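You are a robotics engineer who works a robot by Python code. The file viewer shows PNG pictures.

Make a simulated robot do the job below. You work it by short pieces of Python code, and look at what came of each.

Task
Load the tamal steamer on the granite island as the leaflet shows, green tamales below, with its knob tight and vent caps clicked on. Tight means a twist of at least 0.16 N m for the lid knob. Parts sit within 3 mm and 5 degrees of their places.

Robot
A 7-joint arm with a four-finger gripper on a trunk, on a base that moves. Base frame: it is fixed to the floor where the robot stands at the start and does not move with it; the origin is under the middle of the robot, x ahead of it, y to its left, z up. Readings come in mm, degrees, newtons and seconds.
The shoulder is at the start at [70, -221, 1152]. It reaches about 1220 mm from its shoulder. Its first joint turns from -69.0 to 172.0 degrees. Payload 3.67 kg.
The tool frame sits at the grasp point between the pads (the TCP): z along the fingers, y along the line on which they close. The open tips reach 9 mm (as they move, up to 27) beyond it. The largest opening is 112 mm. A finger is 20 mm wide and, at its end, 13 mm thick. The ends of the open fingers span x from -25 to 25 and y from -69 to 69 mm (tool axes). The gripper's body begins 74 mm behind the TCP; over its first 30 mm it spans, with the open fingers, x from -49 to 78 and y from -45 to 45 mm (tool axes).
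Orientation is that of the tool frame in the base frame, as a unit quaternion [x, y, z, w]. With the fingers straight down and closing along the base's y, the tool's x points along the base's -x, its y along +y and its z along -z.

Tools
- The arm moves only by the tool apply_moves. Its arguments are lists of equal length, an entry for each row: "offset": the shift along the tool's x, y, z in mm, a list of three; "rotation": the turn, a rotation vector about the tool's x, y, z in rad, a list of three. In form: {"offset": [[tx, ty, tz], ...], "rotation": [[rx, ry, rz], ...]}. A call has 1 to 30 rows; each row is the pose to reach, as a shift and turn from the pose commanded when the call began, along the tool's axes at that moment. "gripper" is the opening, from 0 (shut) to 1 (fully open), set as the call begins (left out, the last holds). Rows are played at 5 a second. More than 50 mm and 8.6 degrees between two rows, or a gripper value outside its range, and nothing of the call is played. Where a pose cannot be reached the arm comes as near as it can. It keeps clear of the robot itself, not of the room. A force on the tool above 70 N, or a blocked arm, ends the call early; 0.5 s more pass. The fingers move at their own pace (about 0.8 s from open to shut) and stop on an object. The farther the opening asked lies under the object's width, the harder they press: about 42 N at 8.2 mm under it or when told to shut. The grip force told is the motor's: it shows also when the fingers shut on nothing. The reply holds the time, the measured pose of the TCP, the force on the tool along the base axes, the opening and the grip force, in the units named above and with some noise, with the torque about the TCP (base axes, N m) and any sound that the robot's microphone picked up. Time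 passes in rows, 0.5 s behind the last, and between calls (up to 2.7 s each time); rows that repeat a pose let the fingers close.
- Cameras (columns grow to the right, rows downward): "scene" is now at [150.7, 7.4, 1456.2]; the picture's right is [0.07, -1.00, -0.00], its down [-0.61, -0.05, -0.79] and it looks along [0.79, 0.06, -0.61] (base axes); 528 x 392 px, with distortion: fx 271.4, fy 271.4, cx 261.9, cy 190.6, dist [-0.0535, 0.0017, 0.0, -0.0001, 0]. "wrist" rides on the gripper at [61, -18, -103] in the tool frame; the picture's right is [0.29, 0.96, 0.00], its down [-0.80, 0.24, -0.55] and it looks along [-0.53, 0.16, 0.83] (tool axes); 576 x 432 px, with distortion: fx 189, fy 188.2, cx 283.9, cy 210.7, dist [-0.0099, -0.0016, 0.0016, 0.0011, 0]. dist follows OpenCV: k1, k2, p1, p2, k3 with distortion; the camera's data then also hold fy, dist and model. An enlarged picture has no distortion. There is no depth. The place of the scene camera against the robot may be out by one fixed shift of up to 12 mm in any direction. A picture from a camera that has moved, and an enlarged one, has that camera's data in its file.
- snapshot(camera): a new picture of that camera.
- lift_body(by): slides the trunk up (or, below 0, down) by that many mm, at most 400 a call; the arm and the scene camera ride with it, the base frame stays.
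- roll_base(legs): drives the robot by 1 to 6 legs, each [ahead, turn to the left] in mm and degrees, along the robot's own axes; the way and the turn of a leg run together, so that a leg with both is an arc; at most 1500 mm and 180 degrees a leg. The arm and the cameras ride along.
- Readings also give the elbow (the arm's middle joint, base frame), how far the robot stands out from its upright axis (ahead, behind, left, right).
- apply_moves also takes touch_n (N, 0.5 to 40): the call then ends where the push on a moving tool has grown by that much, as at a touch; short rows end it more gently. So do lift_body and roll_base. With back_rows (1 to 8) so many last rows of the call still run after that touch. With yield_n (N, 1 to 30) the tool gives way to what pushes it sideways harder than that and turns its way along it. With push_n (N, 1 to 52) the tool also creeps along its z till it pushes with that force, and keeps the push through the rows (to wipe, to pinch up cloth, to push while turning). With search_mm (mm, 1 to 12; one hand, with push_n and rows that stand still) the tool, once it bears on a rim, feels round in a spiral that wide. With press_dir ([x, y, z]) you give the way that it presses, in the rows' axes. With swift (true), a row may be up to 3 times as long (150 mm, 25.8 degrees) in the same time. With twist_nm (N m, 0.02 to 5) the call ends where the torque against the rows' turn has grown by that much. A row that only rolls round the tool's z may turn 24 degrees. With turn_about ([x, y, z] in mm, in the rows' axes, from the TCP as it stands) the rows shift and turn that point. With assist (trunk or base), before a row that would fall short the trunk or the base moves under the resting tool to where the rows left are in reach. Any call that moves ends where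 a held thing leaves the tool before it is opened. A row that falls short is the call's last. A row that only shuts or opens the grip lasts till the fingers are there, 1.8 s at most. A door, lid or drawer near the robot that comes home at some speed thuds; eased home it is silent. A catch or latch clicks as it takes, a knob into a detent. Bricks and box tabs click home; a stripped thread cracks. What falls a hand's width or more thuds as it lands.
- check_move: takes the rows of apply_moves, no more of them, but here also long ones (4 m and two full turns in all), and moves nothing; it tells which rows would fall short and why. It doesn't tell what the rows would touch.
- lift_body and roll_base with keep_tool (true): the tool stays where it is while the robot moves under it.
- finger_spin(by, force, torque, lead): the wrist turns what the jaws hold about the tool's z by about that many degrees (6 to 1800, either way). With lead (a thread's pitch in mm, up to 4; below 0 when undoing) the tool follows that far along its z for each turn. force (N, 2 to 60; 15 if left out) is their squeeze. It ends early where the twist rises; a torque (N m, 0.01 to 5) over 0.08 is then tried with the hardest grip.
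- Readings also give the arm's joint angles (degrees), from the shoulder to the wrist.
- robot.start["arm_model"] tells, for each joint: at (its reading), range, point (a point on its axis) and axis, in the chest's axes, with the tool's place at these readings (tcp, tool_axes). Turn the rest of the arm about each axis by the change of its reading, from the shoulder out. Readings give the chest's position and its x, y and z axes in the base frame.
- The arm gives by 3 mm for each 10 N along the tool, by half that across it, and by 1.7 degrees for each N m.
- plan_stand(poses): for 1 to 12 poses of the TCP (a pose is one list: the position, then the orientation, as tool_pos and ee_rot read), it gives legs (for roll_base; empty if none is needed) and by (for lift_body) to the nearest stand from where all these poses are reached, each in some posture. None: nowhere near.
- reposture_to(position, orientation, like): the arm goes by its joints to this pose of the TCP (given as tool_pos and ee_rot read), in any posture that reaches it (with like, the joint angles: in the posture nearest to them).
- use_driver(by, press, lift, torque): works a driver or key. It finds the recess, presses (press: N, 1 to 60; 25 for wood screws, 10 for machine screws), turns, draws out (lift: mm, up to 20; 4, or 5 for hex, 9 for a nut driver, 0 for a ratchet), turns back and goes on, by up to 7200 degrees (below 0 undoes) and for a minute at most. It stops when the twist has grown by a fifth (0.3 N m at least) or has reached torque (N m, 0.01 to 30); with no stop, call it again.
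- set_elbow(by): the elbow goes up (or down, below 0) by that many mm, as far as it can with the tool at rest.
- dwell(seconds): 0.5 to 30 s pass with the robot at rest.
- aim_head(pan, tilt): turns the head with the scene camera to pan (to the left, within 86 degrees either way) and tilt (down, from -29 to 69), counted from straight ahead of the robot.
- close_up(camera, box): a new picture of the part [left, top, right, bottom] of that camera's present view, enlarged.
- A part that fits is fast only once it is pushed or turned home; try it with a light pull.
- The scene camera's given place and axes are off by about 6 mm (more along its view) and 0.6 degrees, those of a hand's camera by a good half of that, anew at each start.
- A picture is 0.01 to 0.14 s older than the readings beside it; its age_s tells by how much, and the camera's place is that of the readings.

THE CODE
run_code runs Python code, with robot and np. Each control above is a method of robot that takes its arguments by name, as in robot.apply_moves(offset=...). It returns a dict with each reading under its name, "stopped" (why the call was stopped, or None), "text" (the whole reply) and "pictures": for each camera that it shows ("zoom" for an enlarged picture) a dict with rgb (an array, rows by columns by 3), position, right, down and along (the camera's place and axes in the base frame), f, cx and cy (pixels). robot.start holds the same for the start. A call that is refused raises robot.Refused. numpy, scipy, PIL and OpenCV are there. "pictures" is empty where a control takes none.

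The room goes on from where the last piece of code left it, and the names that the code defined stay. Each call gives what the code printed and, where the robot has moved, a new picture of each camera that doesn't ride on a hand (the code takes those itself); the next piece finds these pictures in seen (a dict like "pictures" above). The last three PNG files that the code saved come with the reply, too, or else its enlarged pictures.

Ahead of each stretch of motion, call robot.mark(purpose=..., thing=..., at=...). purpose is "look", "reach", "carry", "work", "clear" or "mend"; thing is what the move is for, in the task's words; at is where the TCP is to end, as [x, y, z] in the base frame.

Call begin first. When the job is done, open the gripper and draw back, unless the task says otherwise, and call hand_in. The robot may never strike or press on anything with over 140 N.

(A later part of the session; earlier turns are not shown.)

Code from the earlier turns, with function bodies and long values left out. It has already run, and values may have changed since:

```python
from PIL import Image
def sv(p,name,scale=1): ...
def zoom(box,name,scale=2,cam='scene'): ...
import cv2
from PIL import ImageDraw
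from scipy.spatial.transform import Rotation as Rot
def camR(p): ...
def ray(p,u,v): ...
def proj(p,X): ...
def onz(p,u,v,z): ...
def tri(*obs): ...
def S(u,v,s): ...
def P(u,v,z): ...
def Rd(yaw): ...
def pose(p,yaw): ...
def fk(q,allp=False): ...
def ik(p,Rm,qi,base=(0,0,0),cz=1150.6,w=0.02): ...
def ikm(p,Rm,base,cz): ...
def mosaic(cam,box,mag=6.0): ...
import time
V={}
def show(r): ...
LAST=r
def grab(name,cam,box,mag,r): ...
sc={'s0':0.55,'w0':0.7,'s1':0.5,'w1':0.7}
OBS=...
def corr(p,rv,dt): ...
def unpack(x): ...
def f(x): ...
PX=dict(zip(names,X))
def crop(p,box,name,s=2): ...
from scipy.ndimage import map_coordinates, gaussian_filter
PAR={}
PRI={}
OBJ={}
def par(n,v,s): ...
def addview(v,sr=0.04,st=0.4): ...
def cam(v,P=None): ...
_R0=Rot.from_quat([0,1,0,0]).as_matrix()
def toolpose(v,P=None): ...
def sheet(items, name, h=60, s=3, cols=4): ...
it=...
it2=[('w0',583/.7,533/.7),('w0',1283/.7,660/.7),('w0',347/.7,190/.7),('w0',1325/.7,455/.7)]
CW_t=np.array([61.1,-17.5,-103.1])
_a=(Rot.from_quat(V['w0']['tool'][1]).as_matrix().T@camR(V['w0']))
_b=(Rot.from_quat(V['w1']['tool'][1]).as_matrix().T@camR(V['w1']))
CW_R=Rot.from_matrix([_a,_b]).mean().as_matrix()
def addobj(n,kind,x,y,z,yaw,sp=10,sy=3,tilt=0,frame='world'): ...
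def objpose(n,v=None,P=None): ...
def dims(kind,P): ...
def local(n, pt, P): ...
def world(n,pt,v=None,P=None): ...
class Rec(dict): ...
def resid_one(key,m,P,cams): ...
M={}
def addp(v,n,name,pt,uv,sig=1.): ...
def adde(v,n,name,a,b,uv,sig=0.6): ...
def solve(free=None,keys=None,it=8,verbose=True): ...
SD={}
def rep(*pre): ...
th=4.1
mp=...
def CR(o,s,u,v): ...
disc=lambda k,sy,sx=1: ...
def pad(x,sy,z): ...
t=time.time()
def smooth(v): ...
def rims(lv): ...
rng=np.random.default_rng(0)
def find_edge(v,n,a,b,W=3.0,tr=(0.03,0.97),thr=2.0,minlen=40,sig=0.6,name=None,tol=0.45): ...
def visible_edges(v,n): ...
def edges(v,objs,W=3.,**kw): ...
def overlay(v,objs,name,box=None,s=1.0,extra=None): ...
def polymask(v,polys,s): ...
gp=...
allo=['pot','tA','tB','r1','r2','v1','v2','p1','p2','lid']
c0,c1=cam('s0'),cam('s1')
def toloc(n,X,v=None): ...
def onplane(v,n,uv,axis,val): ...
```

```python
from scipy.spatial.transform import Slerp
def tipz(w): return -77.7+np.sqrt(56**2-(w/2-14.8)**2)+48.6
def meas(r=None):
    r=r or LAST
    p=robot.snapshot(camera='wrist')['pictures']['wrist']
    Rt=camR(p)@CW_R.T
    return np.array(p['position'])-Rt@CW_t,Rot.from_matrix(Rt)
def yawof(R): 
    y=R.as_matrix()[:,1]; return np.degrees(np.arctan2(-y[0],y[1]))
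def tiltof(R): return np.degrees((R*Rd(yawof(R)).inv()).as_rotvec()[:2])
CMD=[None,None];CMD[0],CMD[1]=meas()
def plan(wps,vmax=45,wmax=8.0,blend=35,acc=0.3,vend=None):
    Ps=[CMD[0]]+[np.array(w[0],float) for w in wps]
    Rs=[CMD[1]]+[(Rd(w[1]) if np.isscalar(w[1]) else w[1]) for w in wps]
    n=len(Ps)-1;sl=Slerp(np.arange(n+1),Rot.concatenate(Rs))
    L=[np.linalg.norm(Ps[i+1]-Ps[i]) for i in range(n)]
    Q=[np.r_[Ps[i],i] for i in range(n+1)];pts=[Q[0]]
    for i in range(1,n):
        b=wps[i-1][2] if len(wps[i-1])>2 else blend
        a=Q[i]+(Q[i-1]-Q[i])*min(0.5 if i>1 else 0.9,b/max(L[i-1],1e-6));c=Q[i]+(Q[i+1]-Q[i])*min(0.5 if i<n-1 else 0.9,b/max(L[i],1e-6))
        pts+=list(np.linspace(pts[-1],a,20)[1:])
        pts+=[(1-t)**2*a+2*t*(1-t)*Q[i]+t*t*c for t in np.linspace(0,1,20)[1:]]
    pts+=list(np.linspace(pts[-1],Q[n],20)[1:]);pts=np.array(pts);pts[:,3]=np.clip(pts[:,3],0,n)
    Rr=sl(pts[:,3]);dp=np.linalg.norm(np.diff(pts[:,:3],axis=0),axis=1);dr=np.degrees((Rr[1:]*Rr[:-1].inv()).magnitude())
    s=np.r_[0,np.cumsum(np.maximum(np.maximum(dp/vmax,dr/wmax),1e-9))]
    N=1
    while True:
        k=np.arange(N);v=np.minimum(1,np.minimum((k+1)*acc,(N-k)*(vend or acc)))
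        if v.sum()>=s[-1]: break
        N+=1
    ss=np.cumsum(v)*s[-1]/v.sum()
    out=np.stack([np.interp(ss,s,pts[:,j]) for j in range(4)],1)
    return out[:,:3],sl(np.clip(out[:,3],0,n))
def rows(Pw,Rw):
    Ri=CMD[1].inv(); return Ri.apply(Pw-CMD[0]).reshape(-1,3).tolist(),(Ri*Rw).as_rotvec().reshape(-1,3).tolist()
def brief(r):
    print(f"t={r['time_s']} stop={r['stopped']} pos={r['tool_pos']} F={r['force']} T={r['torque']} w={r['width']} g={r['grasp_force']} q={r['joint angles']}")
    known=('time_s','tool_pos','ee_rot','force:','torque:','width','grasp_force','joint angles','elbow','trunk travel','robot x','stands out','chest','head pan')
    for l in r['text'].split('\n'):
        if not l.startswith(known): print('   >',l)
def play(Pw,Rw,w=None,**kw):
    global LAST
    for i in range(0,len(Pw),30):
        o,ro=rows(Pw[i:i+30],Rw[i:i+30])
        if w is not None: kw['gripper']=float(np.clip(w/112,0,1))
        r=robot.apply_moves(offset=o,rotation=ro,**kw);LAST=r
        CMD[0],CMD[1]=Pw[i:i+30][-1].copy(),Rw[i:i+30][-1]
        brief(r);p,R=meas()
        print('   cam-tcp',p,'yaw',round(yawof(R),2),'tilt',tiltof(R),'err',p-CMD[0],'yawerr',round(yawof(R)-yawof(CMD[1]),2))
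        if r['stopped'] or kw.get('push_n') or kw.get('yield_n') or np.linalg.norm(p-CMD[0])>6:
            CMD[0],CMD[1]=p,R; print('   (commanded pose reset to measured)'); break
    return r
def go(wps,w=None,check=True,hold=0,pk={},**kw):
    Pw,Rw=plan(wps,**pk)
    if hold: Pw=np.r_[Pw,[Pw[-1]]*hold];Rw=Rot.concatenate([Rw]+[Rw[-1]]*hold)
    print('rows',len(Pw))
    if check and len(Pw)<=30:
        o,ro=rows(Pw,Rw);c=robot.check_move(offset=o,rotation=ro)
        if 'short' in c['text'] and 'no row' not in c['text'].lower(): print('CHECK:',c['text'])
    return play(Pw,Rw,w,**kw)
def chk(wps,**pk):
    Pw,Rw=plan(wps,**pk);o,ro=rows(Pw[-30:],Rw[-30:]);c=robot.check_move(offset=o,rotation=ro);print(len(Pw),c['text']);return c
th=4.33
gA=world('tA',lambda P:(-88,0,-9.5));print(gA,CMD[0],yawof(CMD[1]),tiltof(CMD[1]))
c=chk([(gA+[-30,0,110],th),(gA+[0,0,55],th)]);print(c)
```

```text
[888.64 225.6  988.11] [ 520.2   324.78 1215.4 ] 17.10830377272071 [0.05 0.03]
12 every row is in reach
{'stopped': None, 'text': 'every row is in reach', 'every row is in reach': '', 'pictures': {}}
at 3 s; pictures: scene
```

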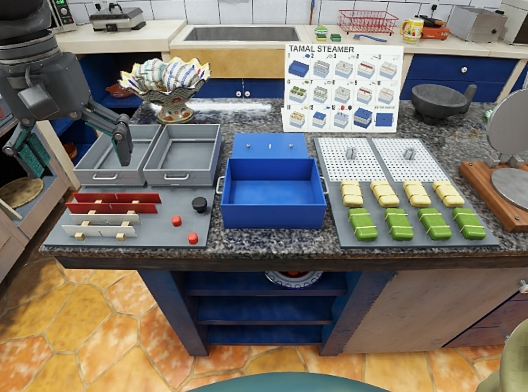

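```python
def go(wps,w=None,hold=0,pk={},**kw):
    Pw,Rw=plan(wps,**pk)
    if hold: Pw=np.r_[Pw,[Pw[-1]]*hold];Rw=Rot.concatenate([Rw]+[Rw[-1]]*hold)
    print('rows',len(Pw))
    if len(Pw)<=30:
        o,ro=rows(Pw,Rw);c=robot.check_move(offset=o,rotation=ro)
        if not c['text'].startswith('every row is in reach'): raise Exception('CHECK: '+c['text'])
    return play(Pw,Rw,w,**kw)
robot.mark(purpose='reach',thing='first tier',at=gA.tolist())
go([(gA+[-30,0,110],th),(gA+[0,0,52],th)],w=40)
grab('s2','scene',[60,20,400,250],6,LAST);addview('s2');grab('w2','wrist',[60,20,500,330],3,LAST);addview('w2')
overlay('s2',['tA','tB','pot'],'a.png',None,0.65,extra=[world('g',disc('b',1),'s2'),world('g',disc('b',-1),'s2')]);overlay('w2',['tA','tB','pot','lid'],'b.png',None,1)
```

```text
rows 13
t=6.2 stop=None pos=[888.6, 225.5, 1040.2] F=[0.1, 0.6, 0.1] T=[-0.02, 0.01, 0.01] w=40.1 g=0.0 q=[135.9, 0.6, 22.3, 83.8, -18.9, -56.0, 39.7]
   > joints allow a turn about the tool's z of: [90.0, -240.0]
   cam-tcp [ 888.65  224.29 1040.18] yaw 4.42 tilt [0.02 0.12] err [ 0.01 -1.31  0.07] yawerr 0.09
at 6 s; pictures: scene, a.png, b.png
```

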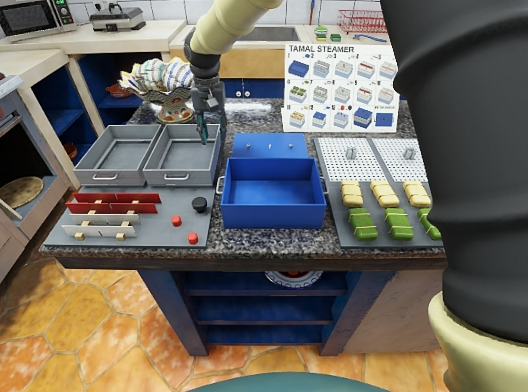

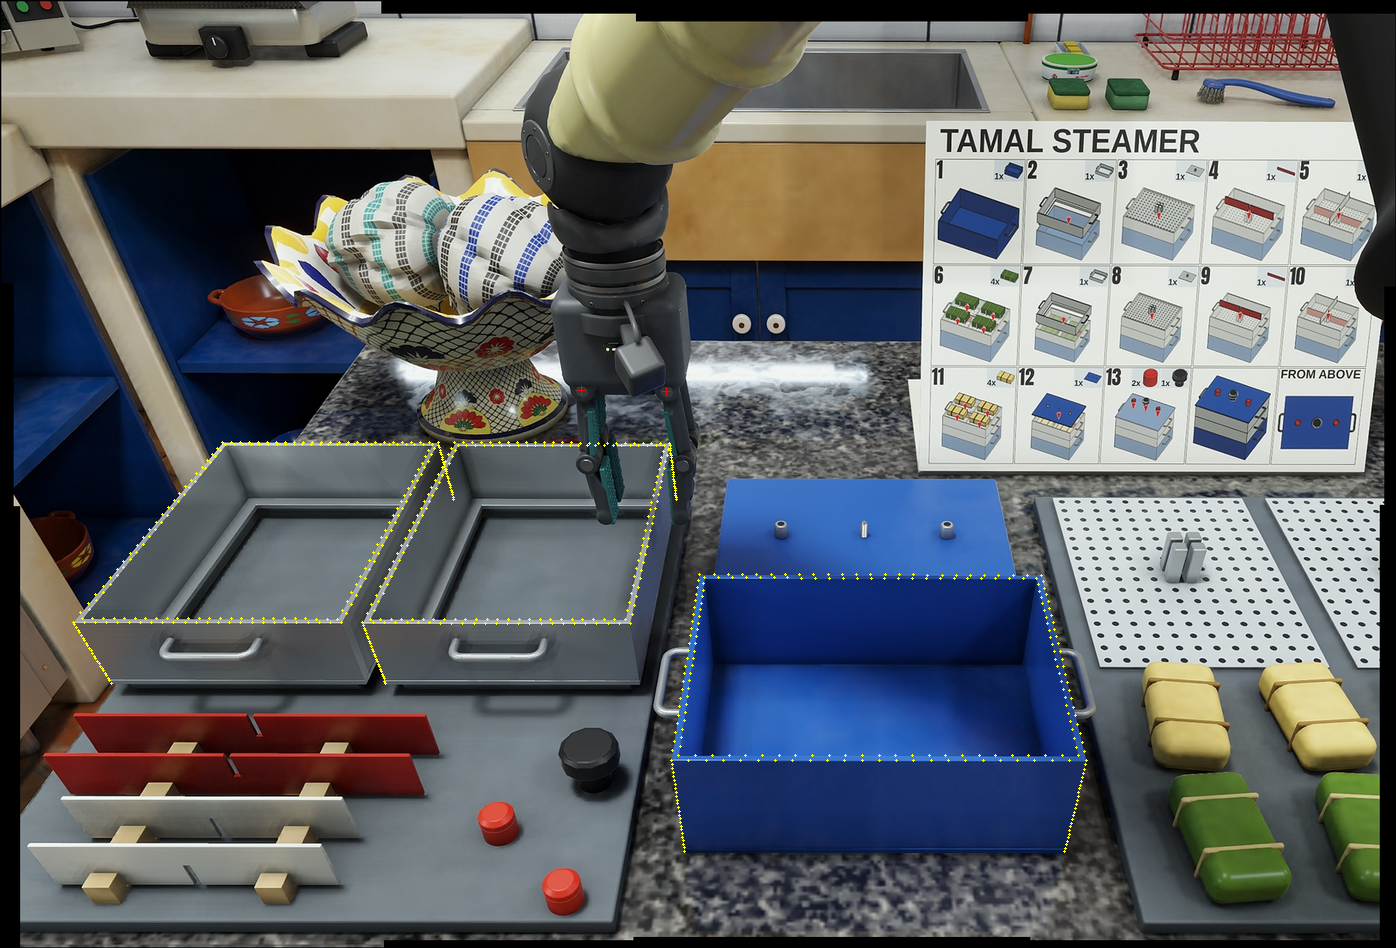

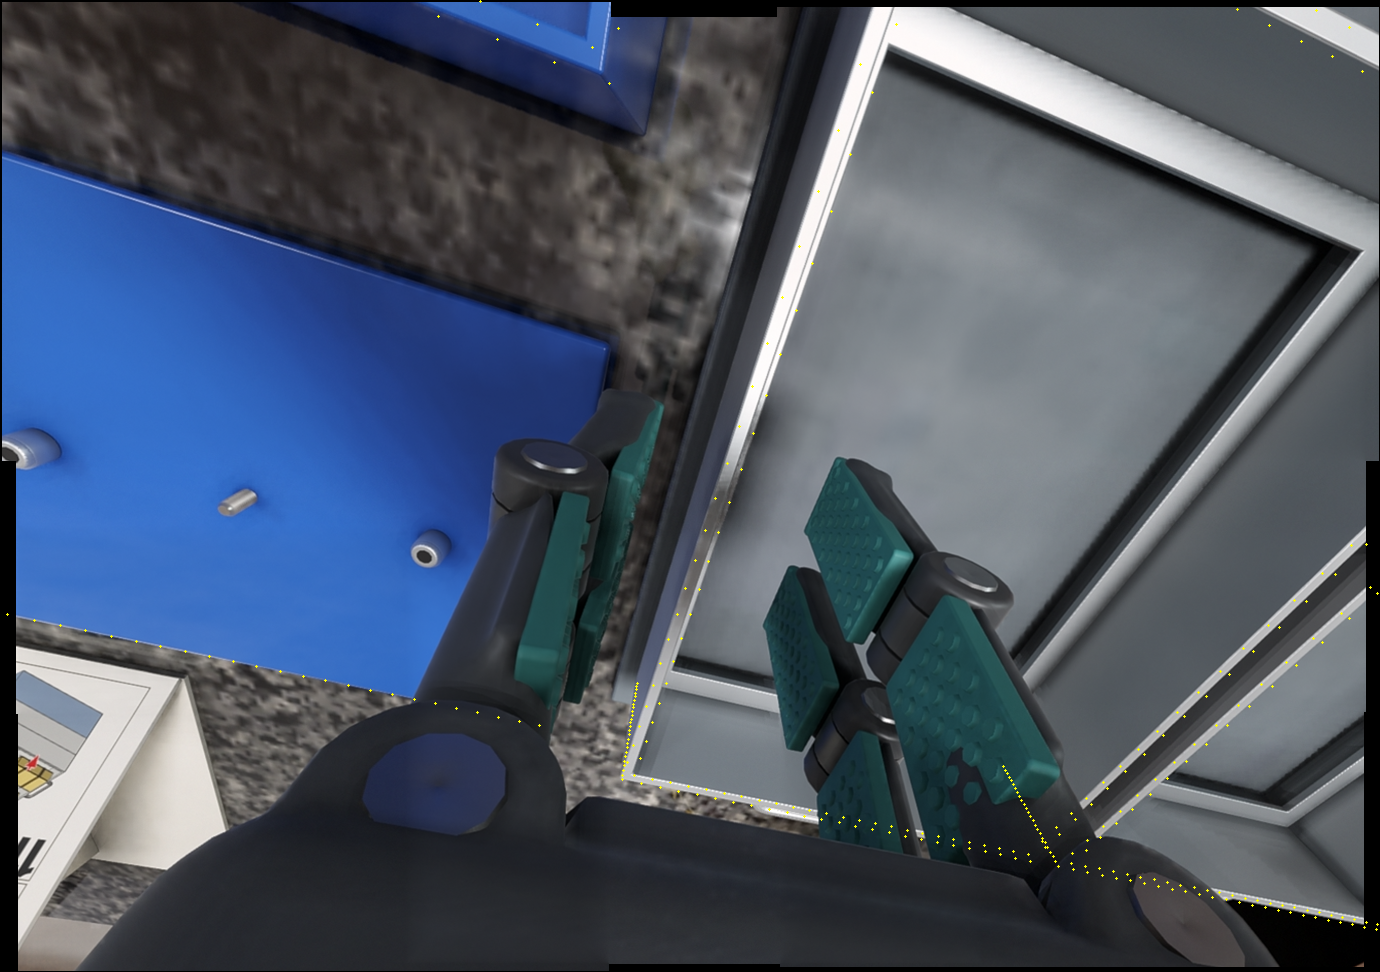

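```python
addp('w2','pot','ptFL',(1,1,'t'),(601,73),1.5);addp('w2','pot','ptFLi',(1,1,'i'),(587,38),2)
addp('w2','lid','ptNL',(-1,1,'t'),(609,345),2.5);addp('w2','tA','ptFR',(-1,-1,'t'),(621,779),2)
adde('w2','tA','ro',(-1,-1,'t'),(-1,1,'t'),[(873,8),(752,390)],2)
polymask('w2',[[(600,390),(665,398),(640,520),(585,705),(555,725),(567,815),(590,797),(815,825),(820,790),(785,750),(763,625),(790,566),(820,570),(804,530),(835,457),(880,462),(930,550),(1010,580),(1090,830),(1180,850),(1290,970),(70,970),(270,820),(410,700),(490,540),(495,440),(570,440)]],1)
polymask('s2',[[(560,0),(820,0),(690,280),(700,530),(665,530),(660,400),(615,400),(625,525),(595,525),(520,150)]],0.65)
solve()
for W in (3,2):
    edges('w2',['tA','tB','pot','lid'],W);edges('s2',allo,W);solve()
rep('cs','cw','g','box','w2','s2','w1','w0','pot','tA','tB','lid')
def kn(sy,w,sx=1): return lambda P:(sx*P['g.kx'],sy*(w/2+P['g.ky']-56),P['g.bz']+np.sqrt((P['g.ky']-P['g.by'])**2+(P['g.kz']-P['g.bz'])**2-(w/2+P['g.ky']-56-P['g.by'])**2))
def marks(v,sx=1): 
    w=V[v]['width'];return [disc('b',1,sx),disc('b',-1,sx),kn(1,w,sx),kn(-1,w,sx)]
it=[('s2',*proj(cam('s2'),world('g',q,'s2'))[0]) for q in marks('s2')]
sheet(it,'a.png',h=20,s=8)
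overlay('w2',['tA','tB','pot','lid'],'b.png',None,1,extra=[world('g',q,'w2') for q in marks('w2')])
```

```text
n 626 median|r| 0.25
  bad (('s1', 'tA', 'pttANR'), [-4.7, 0.4])
n 754 median|r| 0.25
  bad (('s1', 'tA', 'pttANR'), [-4.7, 0.4])
  bad (('w2', 'tA', "((-1, -1, 'i'), (-1, 1, 'i'))"), [5.5, 6.7])
  bad (('w2', 'tB', "((-1, -1, 'i'), (1, -1, 'i'))"), [5.0, 4.9])
n 756 median|r| 0.25
  bad (('s1', 'tA', 'pttANR'), [-4.7, 0.4])
cs rx=-0.12(0.03) ry=0.19(0.05) rz=-0.13(0.05) x=-5.26(0.60) y=1.45(0.69) z=-1.35(0.93)
cw rx=0.08(0.04) ry=-0.23(0.04) rz=-0.06(0.05) x=-3.49(0.16) y=0.68(0.49) z=3.48(0.76)
g h=56.10(0.25) x1=5.46(0.38) x2=24.59(0.40) zt=8.88(0.65) bx=25.46(0.47) by=28.03(0.09) bz=-77.56(0.78) kx=25.51(0.48) ky=69.13(0.16) kz=-39.59(0.79)
box L=239.78(0.27) W=179.82(0.20)
w2 rx=-0.03(0.04) ry=0.02(0.03) rz=0.07(0.03) x=0.35(0.33) y=0.34(0.29) z=0.06(0.34)
s2 rx=0.01(0.03) ry=-0.00(0.03) rz=0.01(0.02) x=0.04(0.29) y=0.01(0.29) z=-0.01(0.26) trx=0.00(-1.00) try=0.00(-1.00) trz=0.00(-1.00) tx=0.00(-1.00) ty=0.00(-1.00) tz=0.00(-1.00)
w1 rx=0.00(0.03) ry=-0.04(0.03) rz=-0.06(0.03) x=-0.49(0.29) y=0.32(0.28) z=-0.43(0.29)
w0 rx=0.01(0.03) ry=0.01(0.03) rz=0.01(0.03) x=-0.06(0.28) y=-0.20(0.29) z=-0.06(0.30)
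pot t=3.83(0.06) H=82.93(1.45) x=737.56(0.57) y=48.24(0.36) z=1004.12(0.84) yaw=4.24(0.06)
tA x=881.39(0.62) y=312.52(0.35) z=997.91(0.83) yaw=94.25(0.06)
tB x=867.28(0.69) y=506.09(0.48) z=997.72(0.86) yaw=94.28(0.07)
lid L=245.46(0.41) W=185.35(0.99) x=976.83(0.88) y=65.77(0.47) z=934.82(0.95) yaw=4.26(0.09)
at 6 s; pictures: a.png, b.png
```

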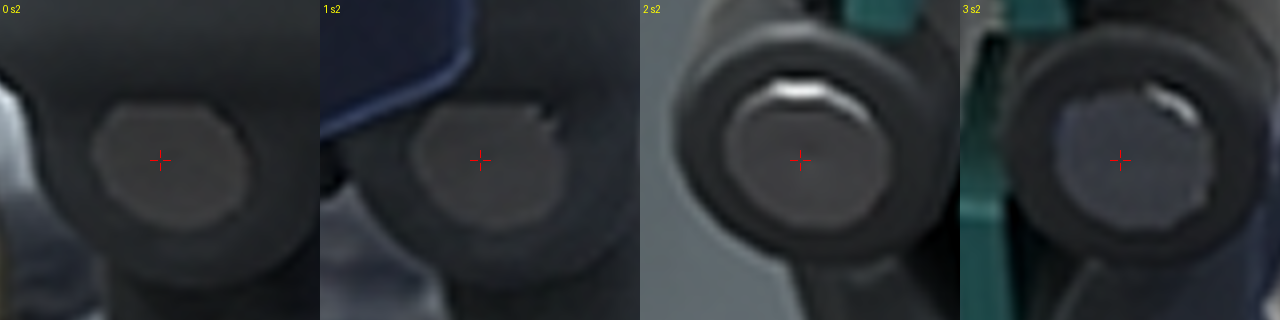

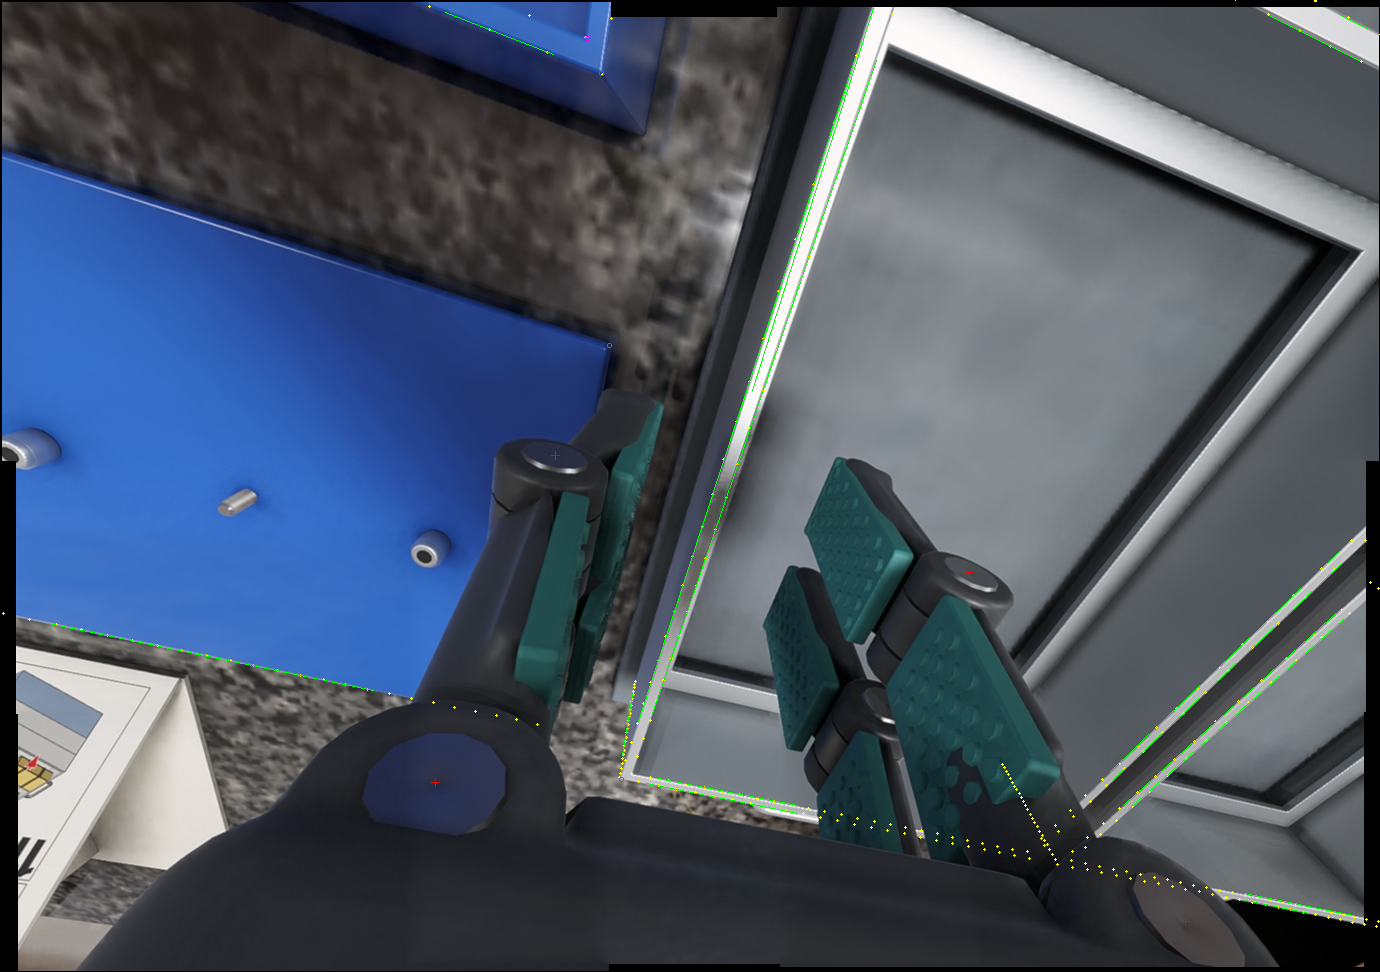

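```python
for (v,u,w_),(du,dv),q,i in zip(it,[(10,2),(9,1),(6,3),(13,0)],marks('s2'),range(4)): addp(v,'g','m%d'%i,q,(u+du/8,w_+dv/8),0.6)
solve();th=PAR['pot.yaw']
def rel(v,target,yaw=None):
    # commanded pose that brings the tool, as fitted in view v, to the target
    R,t=toolpose(v);c=V[v]['cmd']
    p=c[0]+np.array(target)-t
    Rt=Rd(yaw) if np.isscalar(yaw) else yaw
    return p,(Rt*Rot.from_matrix(R).inv()*c[1] if yaw is not None else c[1])
V['w2']['cmd']=(CMD[0].copy(),CMD[1])
_grab=grab
def grab(name,cam_,box,mag):
    p=_grab(name,cam_,box,mag,LAST);p['cmd']=(CMD[0].copy(),CMD[1]);addview(name);return p
gA=world('tA',lambda P:(-88,0,-9.5));R,t=toolpose('w2');print(gA,t,yawof(Rot.from_matrix(R)),tiltof(Rot.from_matrix(R)))
p,R=rel('w2',gA,PAR['tA.yaw']-90);print(p,yawof(R),tiltof(R))
go([(p,R)],w=24,pk=dict(vmax=25,acc=0.5))
def grip(w,n=3):
    return play(np.array([CMD[0]]*n),Rot.concatenate([CMD[1]]*n),w)
grip(0,1)
```

```text
n 764 median|r| 0.25
  bad (('s1', 'tA', 'pttANR'), [-4.7, 0.4])
[887.94 224.95 988.42] [ 888.82  224.97 1040.36] 4.3769487171385 [0.08 0.12]
[887.76 225.58 988.17] 4.231031767774033 [-0.09 -0.12]
rows 4
t=7.6 stop=None pos=[888.0, 225.0, 988.7] F=[0.3, 0.3, 0.1] T=[-0.01, 0.0, -0.01] w=24.6 g=0.0 q=[132.9, -0.1, 21.4, 84.9, -19.6, -51.7, 40.3]
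   > joints allow a turn about the tool's z of: [100.0, -240.0]
   cam-tcp [887.62 225.35 989.14] yaw 4.33 tilt [0.16 0.21] err [-0.13 -0.23  0.98] yawerr 0.1
t=8.2 stop=None pos=[888.0, 225.0, 988.6] F=[0.4, 0.1, 0.1] T=[-0.01, 0.07, -0.03] w=4.2 g=40.0 q=[132.8, -0.4, 21.2, 84.7, -19.6, -52.0, 40.4]
   > mean force: [0.06, -0.38, 0.51]
   > joints allow a turn about the tool's z of: [100.0, -240.0]
   cam-tcp [888.43 225.42 988.34] yaw 4.26 tilt [-0.26  0.05] err [ 0.68 -0.16  0.18] yawerr 0.03
at 8 s; pictures: scene
```

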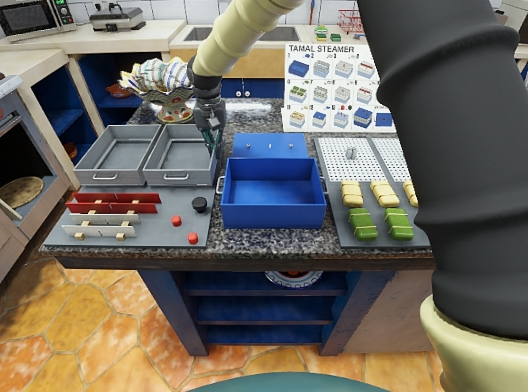

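```python
U=lambda a=0,b=0,c=0: Rot.from_euler('z',th,degrees=True).apply([a,b,c])
seat=world('pot',lambda P:(88,0,55.2-9.5));print(seat)
robot.mark(purpose='carry',thing='first tier',at=seat.tolist())
p0=CMD[0].copy()
go([(p0+U(-4,0,30),th,15),(p0+U(-32,0,108),th+3,30),(seat+U(0,25,50),th+80,25),(seat+U(0,0,30),th+90)],pk=dict(vmax=35,wmax=7,acc=0.25))
grab('s3','scene',[130,20,400,250],6);grab('w3','wrist',[0,0,576,330],3)
sv(V['s3'],'a.png',0.8);sv(V['w3'],'b.png',0.8)
```

```text
[ 825.41   54.9  1049.82]
rows 19
t=12.6 stop=None pos=[826.5, 55.0, 1080.4] F=[-0.1, -1.4, -2.4] T=[0.02, -0.25, -0.01] w=4.2 g=39.7 q=[142.2, 28.4, 33.9, 104.5, -47.6, -62.2, -34.8]
   > joints allow a turn about the tool's z of: [220.0, -150.0]
   cam-tcp [ 828.04   54.99 1080.42] yaw 94.03 tilt [ 0.15 -0.11] err [2.63 0.09 0.6 ] yawerr -0.23
at 13 s; pictures: scene, a.png, b.png
```

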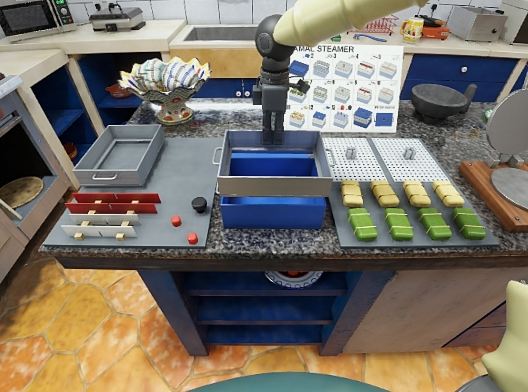

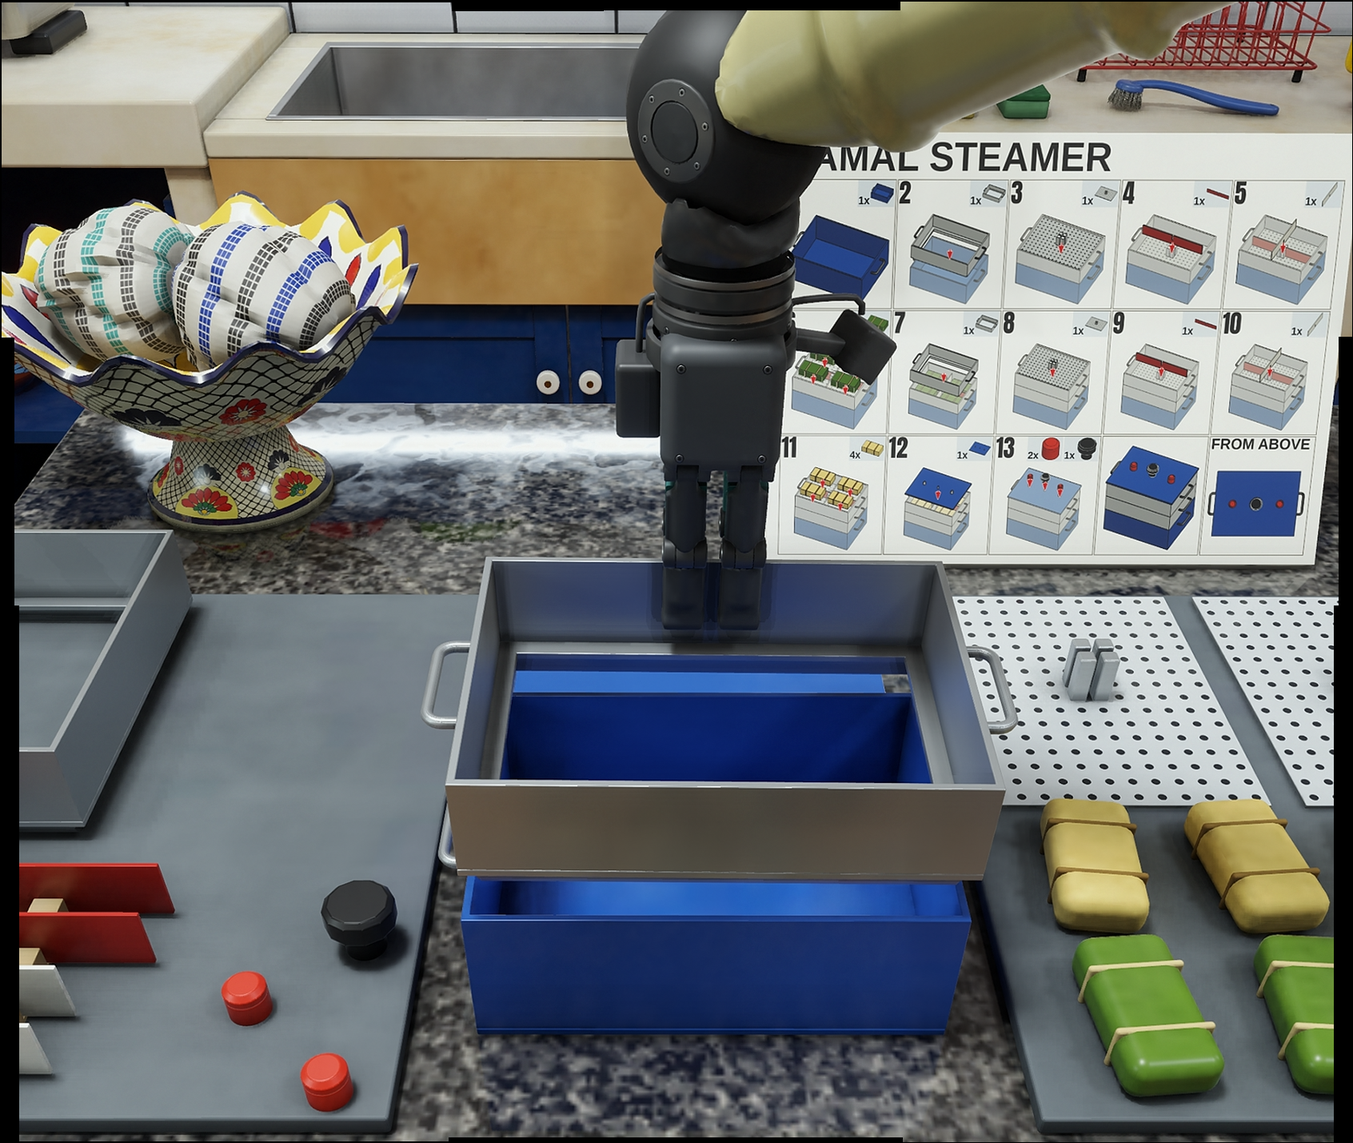

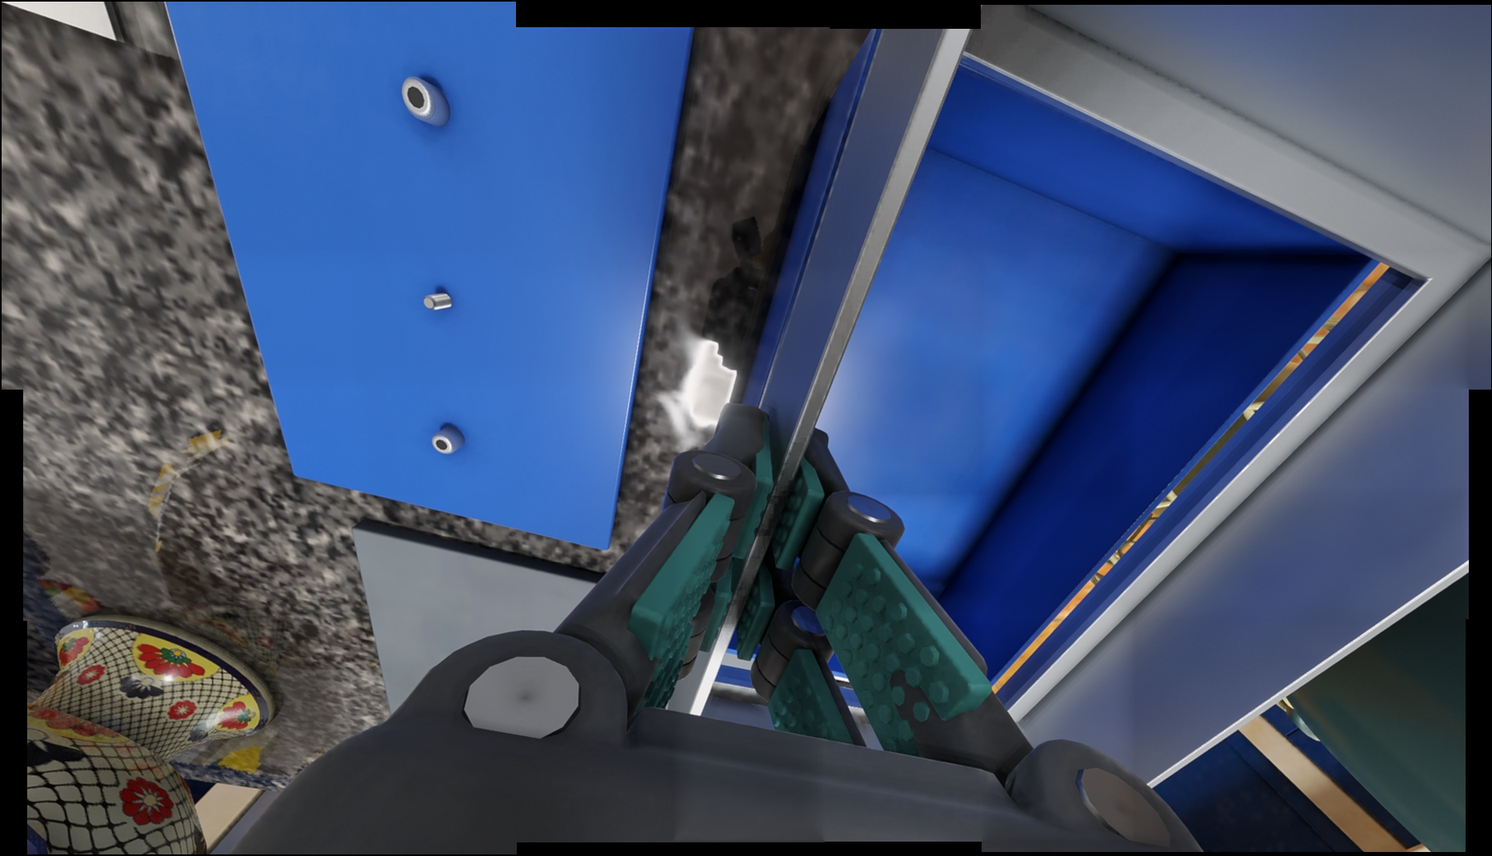

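```python
def boxes(n,v):
    if n=='g':
        w=V[v]['width'];B=[];k=np.array(kn(1,w)(PAR));tz=k[2]+48.6
        for sy in(-1,1):
            def bx(x0,x1,y0,y1,z0,z1): B.append(((x0,min(sy*y0,sy*y1),z0),(x1,max(sy*y0,sy*y1),z1)))
            for x0,x1 in((4,26),(-26,-4)):
                bx(x0,x1,w/2-0.3,w/2+14,k[2],tz+0.5);bx(x0,x1,k[1]-11,k[1]+11,k[2]-11,k[2]+11)
                for t in np.linspace(0,0.8,6):
                    y=28+(k[1]-28)*t;z=-77.6+(k[2]+77.6)*t;bx(x0,x1,y-14,y+12,z-11,z+11)
        B.append(((-31,-46,-160),(31,46,-72)))
        if v[0]=='s': B+=[((25,-42,-140),(82,5,-88)),((-50,-30,-140),(-25,30,-85)),((-45,-45,-290),(45,45,-150))]
        return B
    kind=OBJ[n]['kind'];W,L,H,t=dims(kind,PAR);a,b=W/2,L/2
    if kind in('pot','tier'):
        B=[((-a,-b,-H),(-a+t,b,0)),((a-t,-b,-H),(a,b,0)),((-a,-b,-H),(a,-b+t,0)),((-a,b-t,-H),(a,b,0))]
        for s in(-1,1): B.append(((-34,min(s*b,s*(b+22)),-18),(34,max(s*b,s*(b+22)),-11)))
        if kind=='tier':
            for z0,z1,o,i in((-H,-H+4,0,15),(-H-10,-H,6,10)): B+=[((-a+o,-b+o,z0),(-a+i,b-o,z1)),((a-i,-b+o,z0),(a-o,b-o,z1)),((-a+o,-b+o,z0),(a-o,-b+i,z1)),((-a+o,b-i,z0),(a-o,b-o,z1))]
        return B
    if kind=='plate': return [((-a,-b,-H),(a,b,0)),((-14,-14,0),(14,14,30))]
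    if kind=='tam': return [((-24,-46,-28),(24,46,0))]
    if kind=='pt': return []
    return [((-a,-b,-H),(a,b,0))]
def occluded(v,X,self_=None):
    o=cam(v)['position'];X=np.atleast_2d(X);occ=np.zeros(len(X),bool)
    for n in V[v].get('objs',[])+['g']:
        R,t=objpose(n,v);ol=R.T@(o-t);D=(X-t)@R-ol;Ld=np.linalg.norm(D,axis=1);D=np.where(abs(D)<1e-9,1e-9,D)
        m=-0.4 if n==self_ else (0 if n=='g' else 0.3)
        for lo,hi in boxes(n,v):
            t1=(np.array(lo)-m-ol)/D;t2=(np.array(hi)+m-ol)/D
            tn=np.minimum(t1,t2).max(1);tf=np.maximum(t1,t2).min(1)
            occ|=(tn<tf)&(tf>0)&(tn<1-2.0/Ld)
    return occ
_fe=find_edge
def find_edge(v,n,a,b,W=3.0,**kw):
    if 'objs' in V[v]:
        A,B=world(n,a,v),world(n,b,v);c=cam(v);X=A+np.linspace(0,1,300)[:,None]*(B-A);X=X[((X-c['position'])@c['along'])>15]
        m=np.zeros(V[v]['rgb'].shape[:2],np.uint8)
        if len(X):
            uv=proj(c,X[occluded(v,X,n)]) if occluded(v,X,n).any() else []
            for x,y in uv:
                if abs(x)<1e4 and abs(y)<1e4: cv2.circle(m,(int(x),int(y)),8,1,-1)
        V[v]['mask']=m>0
    return _fe(v,n,a,b,W,**kw)
static=['pot','tB','r1','r2','v1','v2','p1','p2','lid']
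addobj('h1','tier',738.5,48.5,1090,th,sp=5,sy=1,tilt=2)
V['s3']['objs']=V['w3']['objs']=static+['h1']
for nm,pt,uv in [('a',(1,1,'t'),(485,559)),('b',(1,-1,'t'),(942,562)),('c',(-1,1,'t'),(446,785)),('d',(-1,-1,'t'),(1005,790))]: addp('s3','h1','pt'+nm,pt,S(*uv,0.8),2.5)
solve(free=lambda n:n.startswith('h1.'),keys=[k for k in M if k[1]=='h1'])
for W in(3.5,2):
    edges('s3',V['s3']['objs'],W);edges('w3',['h1','lid'],W)
    solve()
rep('cs','cw','s3','w3','pot','h1','lid')
overlay('s3',['h1','pot'],'a.png',(480,640,1340,1340),1.3);overlay('w3',['h1','lid','pot'],'b.png',None,0.7)
```

```text
n 8 median|r| 0.3
n 856 median|r| 0.25
  bad (('s1', 'tA', 'pttANR'), [-4.7, 0.4])
  bad (('s3', 'h1', "((1, -1, 't'), (1, 1, 't'))"), [-7.6, -7.6])
  bad (('w3', 'h1', "((-1, -1, 't'), (-1, 1, 't'))"), [9.5, 8.4])
n 856 median|r| 0.25
  bad (('s1', 'tA', 'pttANR'), [-4.7, 0.4])
cs rx=-0.12(0.03) ry=0.15(0.04) rz=-0.16(0.04) x=-4.84(0.54) y=1.21(0.65) z=-1.09(0.84)
cw rx=0.07(0.04) ry=-0.21(0.04) rz=-0.09(0.04) x=-3.58(0.13) y=0.84(0.45) z=3.59(0.70)
s3 rx=0.00(0.03) ry=0.00(0.03) rz=0.01(0.02) x=0.20(0.29) y=-0.07(0.28) z=0.06(0.26) trx=0.00(-1.00) try=0.00(-1.00) trz=0.00(-1.00) tx=0.00(-1.00) ty=0.00(-1.00) tz=0.00(-1.00)
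w3 rx=0.00(0.04) ry=-0.01(0.03) rz=0.00(0.04) x=0.26(0.33) y=-0.06(0.32) z=-0.01(0.31)
pot t=3.83(0.06) H=82.92(1.45) x=738.00(0.34) y=48.45(0.28) z=1004.06(0.79) yaw=4.29(0.05)
h1 x=739.33(0.34) y=46.82(0.30) z=1087.44(0.78) yaw=4.16(0.07) rx=0.41(0.06) ry=-1.37(0.07)
lid L=245.45(0.36) W=185.23(0.92) x=977.22(0.61) y=66.21(0.35) z=934.89(0.86) yaw=4.32(0.08)
at 13 s; pictures: a.png, b.png
```

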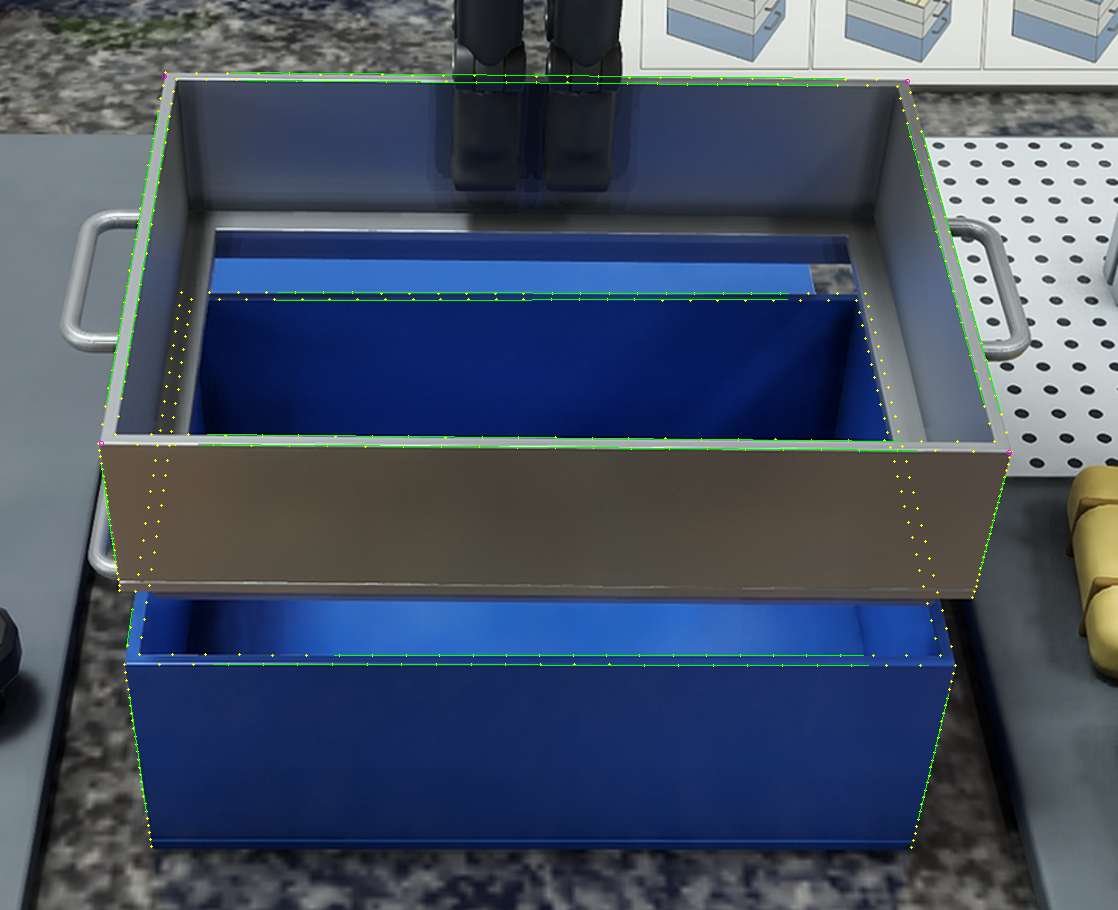

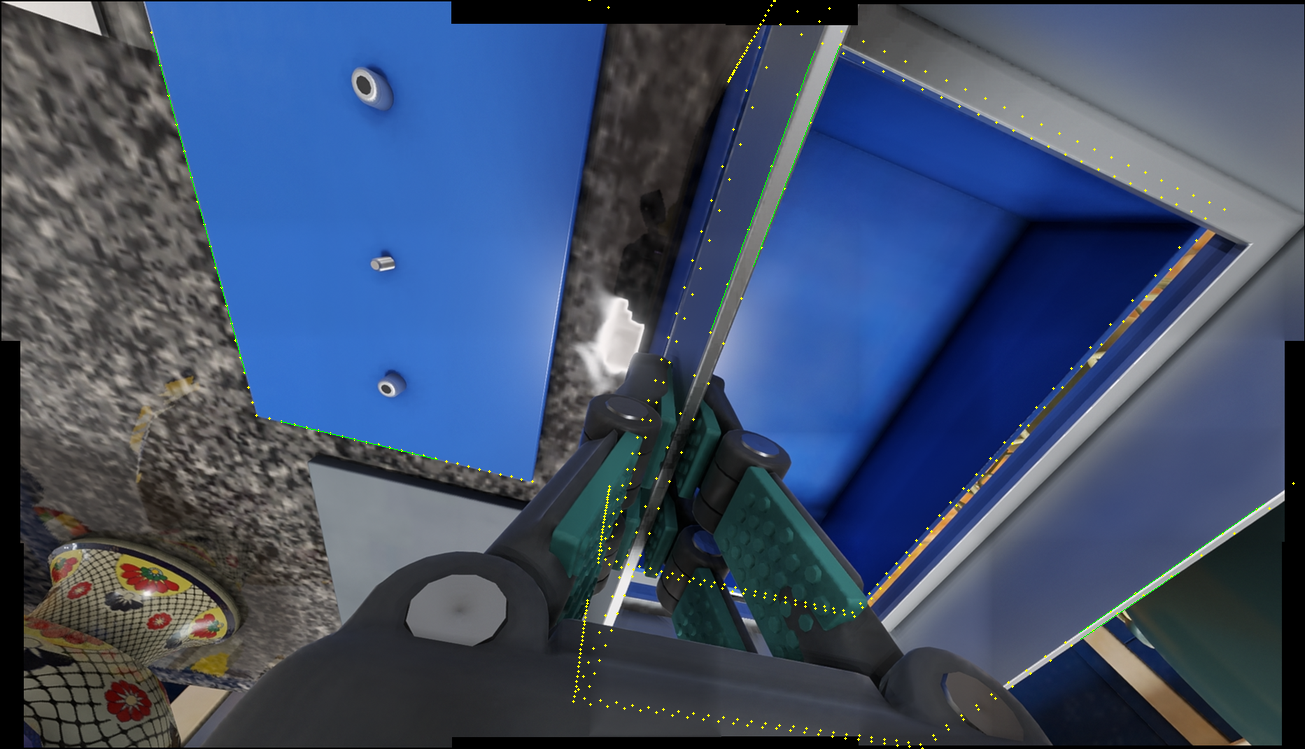

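```python
def corrpose(n,v,tp,tyaw,cmd=None):
    # commanded pose that takes held object n (as fitted) to world position tp, level, with yaw tyaw
    R,t=objpose(n,v);D=Rot.from_euler('z',tyaw,degrees=True)*Rot.from_matrix(R).inv();c=cmd or V[v]['cmd']
    return np.array(tp)+D.apply(c[0]-t),D*c[1]
th=PAR['pot.yaw'];pc=world('pot',(0,0,'t'))
p,R=corrpose('h1','s3',pc+[0,0,55.2],th);print(p,yawof(R),tiltof(R),CMD[0])
r=go([(p+[0,0,19],R,3),(p+[0,0,-3],R)],pk=dict(vmax=5,wmax=1,acc=0.6),touch_n=4)
```

```text
[ 823.86   56.65 1049.57] 94.38915752130467 [-0.51  1.33] [ 825.41   54.9  1079.82]
rows 8
t=14.8 stop=stopped in row 8: the force on the tool changed by as much as was asked; the commanded pose now lies on the row's line, as far along as the tool got pos=[826.3, 55.7, 1051.7] F=[-0.5, 0.7, -3.4] T=[0.02, -0.26, -0.01] w=4.2 g=39.5 q=[139.8, 28.1, 33.6, 104.7, -48.1, -60.9, -34.8]
   > joints allow a turn about the tool's z of: [210.0, -150.0]
   > stopped in row 8: the force on the tool changed by as much as was asked; the commanded pose now lies on the row's line, as far along as the tool got
   cam-tcp [ 825.35   56.17 1050.3 ] yaw 94.48 tilt [-0.32  1.3 ] err [ 1.49 -0.48  3.73] yawerr 0.09
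   (commanded pose reset to measured)
at 15 s; pictures: scene
```

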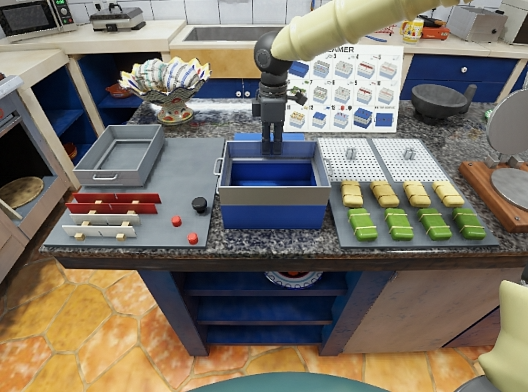

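```python
def fitone(v,n,objs,Ws=(4,2),others=('pot','tB','r1','r2','v1','v2','p1','lid'),views=None):
    views=views or [v]
    for vv in views: V[vv]['objs']=objs
    for W in Ws:
        for vv in views: edges(vv,[n]+[o for o in others if o in objs],W)
        solve(free=lambda k:k.startswith(n+'.') or any(k.startswith(vv+'.') for vv in views),keys=[k for k in M if k[0] in views or k[1]==n])
    rep(n)
grab('s4','scene',[160,90,360,250],6)
addobj('h2','tier',738,48.5,1060,th,sp=5,sy=1,tilt=2)
fitone('s4','h2',static+['h2']);rep('pot')
overlay('s4',['h2','pot'],'a.png',None,1.1)
```

```text
n 32 median|r| 0.23
n 34 median|r| 0.24
h2 x=737.80(0.40) y=47.99(0.14) z=1060.05(0.33) yaw=4.58(0.07) rx=0.00(0.09) ry=0.06(0.07)
pot t=3.83(0.06) H=82.92(1.45) x=738.00(0.34) y=48.45(0.28) z=1004.06(0.79) yaw=4.29(0.05)
at 15 s; pictures: a.png
```

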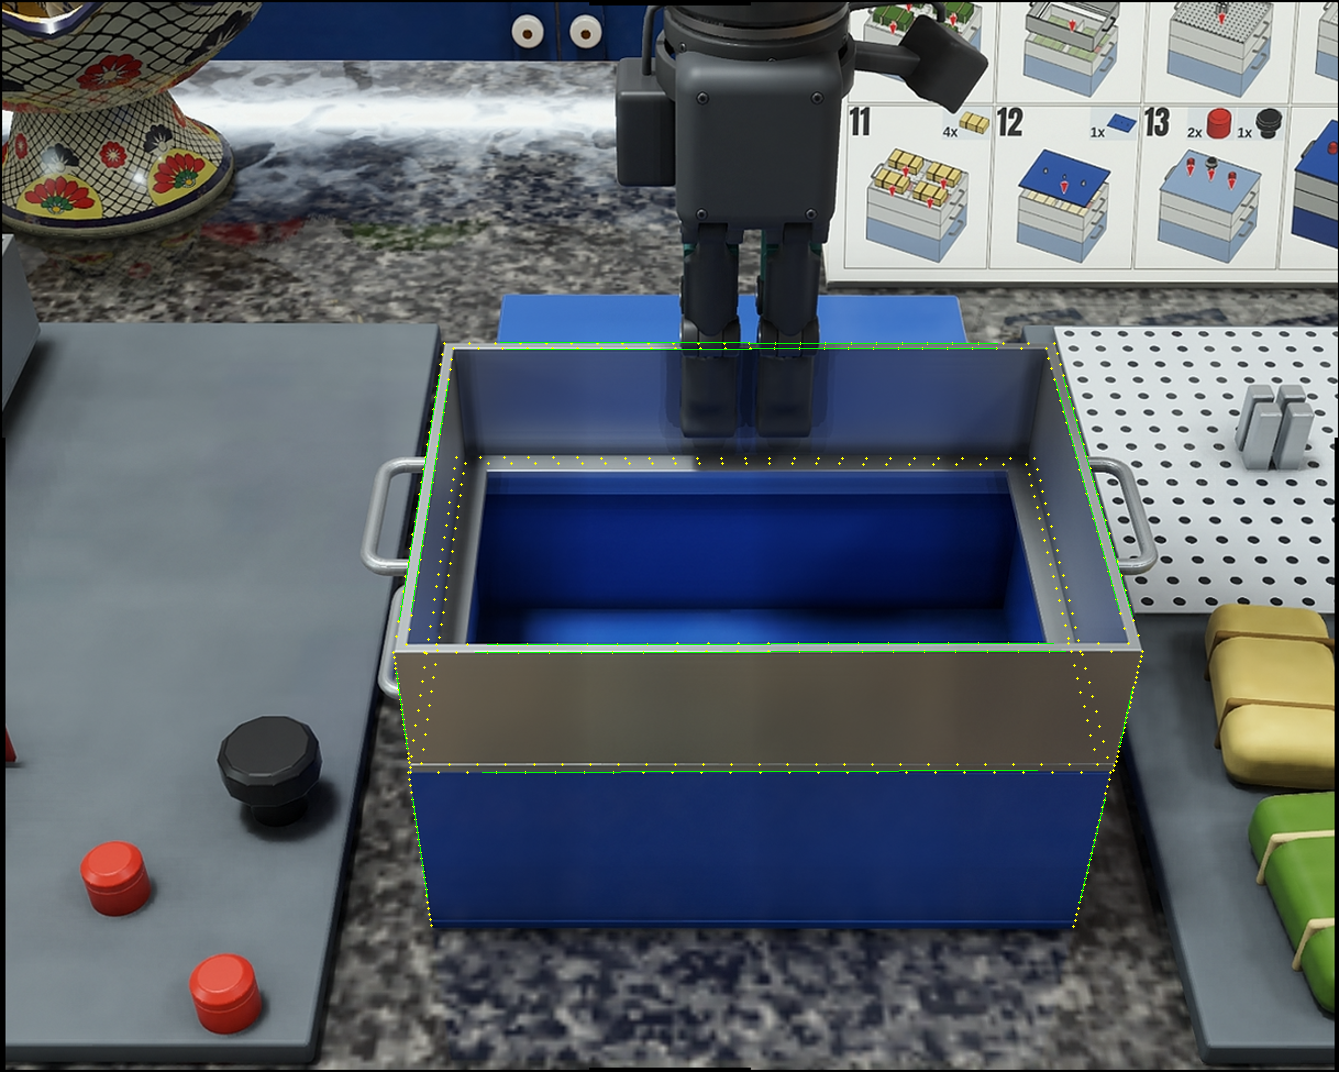

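```python
for uv in [(222,294),(340,294)]: print('base',onplane('s1','p1',CR((2120,680),2.5,*uv),2,0))
for uv in [(250,170),(374,170)]: print('top',onplane('s1','p1',CR((2120,680),2.5,*uv),1,14))
def go2(wps,w=None,pre=2,dz=0,pk={},**kw):
    # let go (rows that stay), then leave along the way
    Pw,Rw=plan(wps,**pk);Pw=np.r_[[CMD[0]+[0,0,dz]]*pre,Pw];Rw=Rot.concatenate([CMD[1]]*pre+[Rw]);print('rows',len(Pw))
    if len(Pw)<=30:
        o,ro=rows(Pw,Rw);c=robot.check_move(offset=o,rotation=ro)
        if not c['text'].startswith('every row is in reach'): raise Exception('CHECK: '+c['text'])
    return play(Pw,Rw,w,**kw)
pp=world('p1',(0,0,'t'));p0=CMD[0].copy()
robot.mark(purpose='reach',thing='first perforated plate',at=(pp+[0,0,31]).tolist())
go2([(p0+[0,0,68],th+90,20),(pp+[-10,25,165],th+15,50),(pp+[0,0,72],th)],w=48,dz=-0.6)
grab('s5','scene',[160,90,440,250],6);grab('w5','wrist',[60,20,500,330],3)
V['s5']['objs']=V['w5']['objs']=static+['h2']
overlay('s5',['h2','pot','p1'],'a.png',None,0.8);overlay('w5',['p1','p2','lid'],'b.png',None,1)
```

```text
base [11.8  12.61 -0.  ]
base [-12.96  12.51   0.  ]
top [13.51 14.   32.32]
top [-11.77  14.    32.4 ]
rows 18
t=19.8 stop=None pos=[943.4, -191.7, 1008.9] F=[-0.2, 0.3, 0.3] T=[0.01, -0.03, 0.02] w=47.7 g=0.1 q=[144.3, 30.6, 4.8, 94.7, -35.5, -53.1, 21.3]
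   > joints allow a turn about the tool's z of: [220.0, -210.0]
   cam-tcp [ 942.86 -192.07 1007.03] yaw 4.2 tilt [-0.17  0.11] err [-1.02 -0.72 -0.07] yawerr -0.09
at 20 s; pictures: scene, a.png, b.png
```

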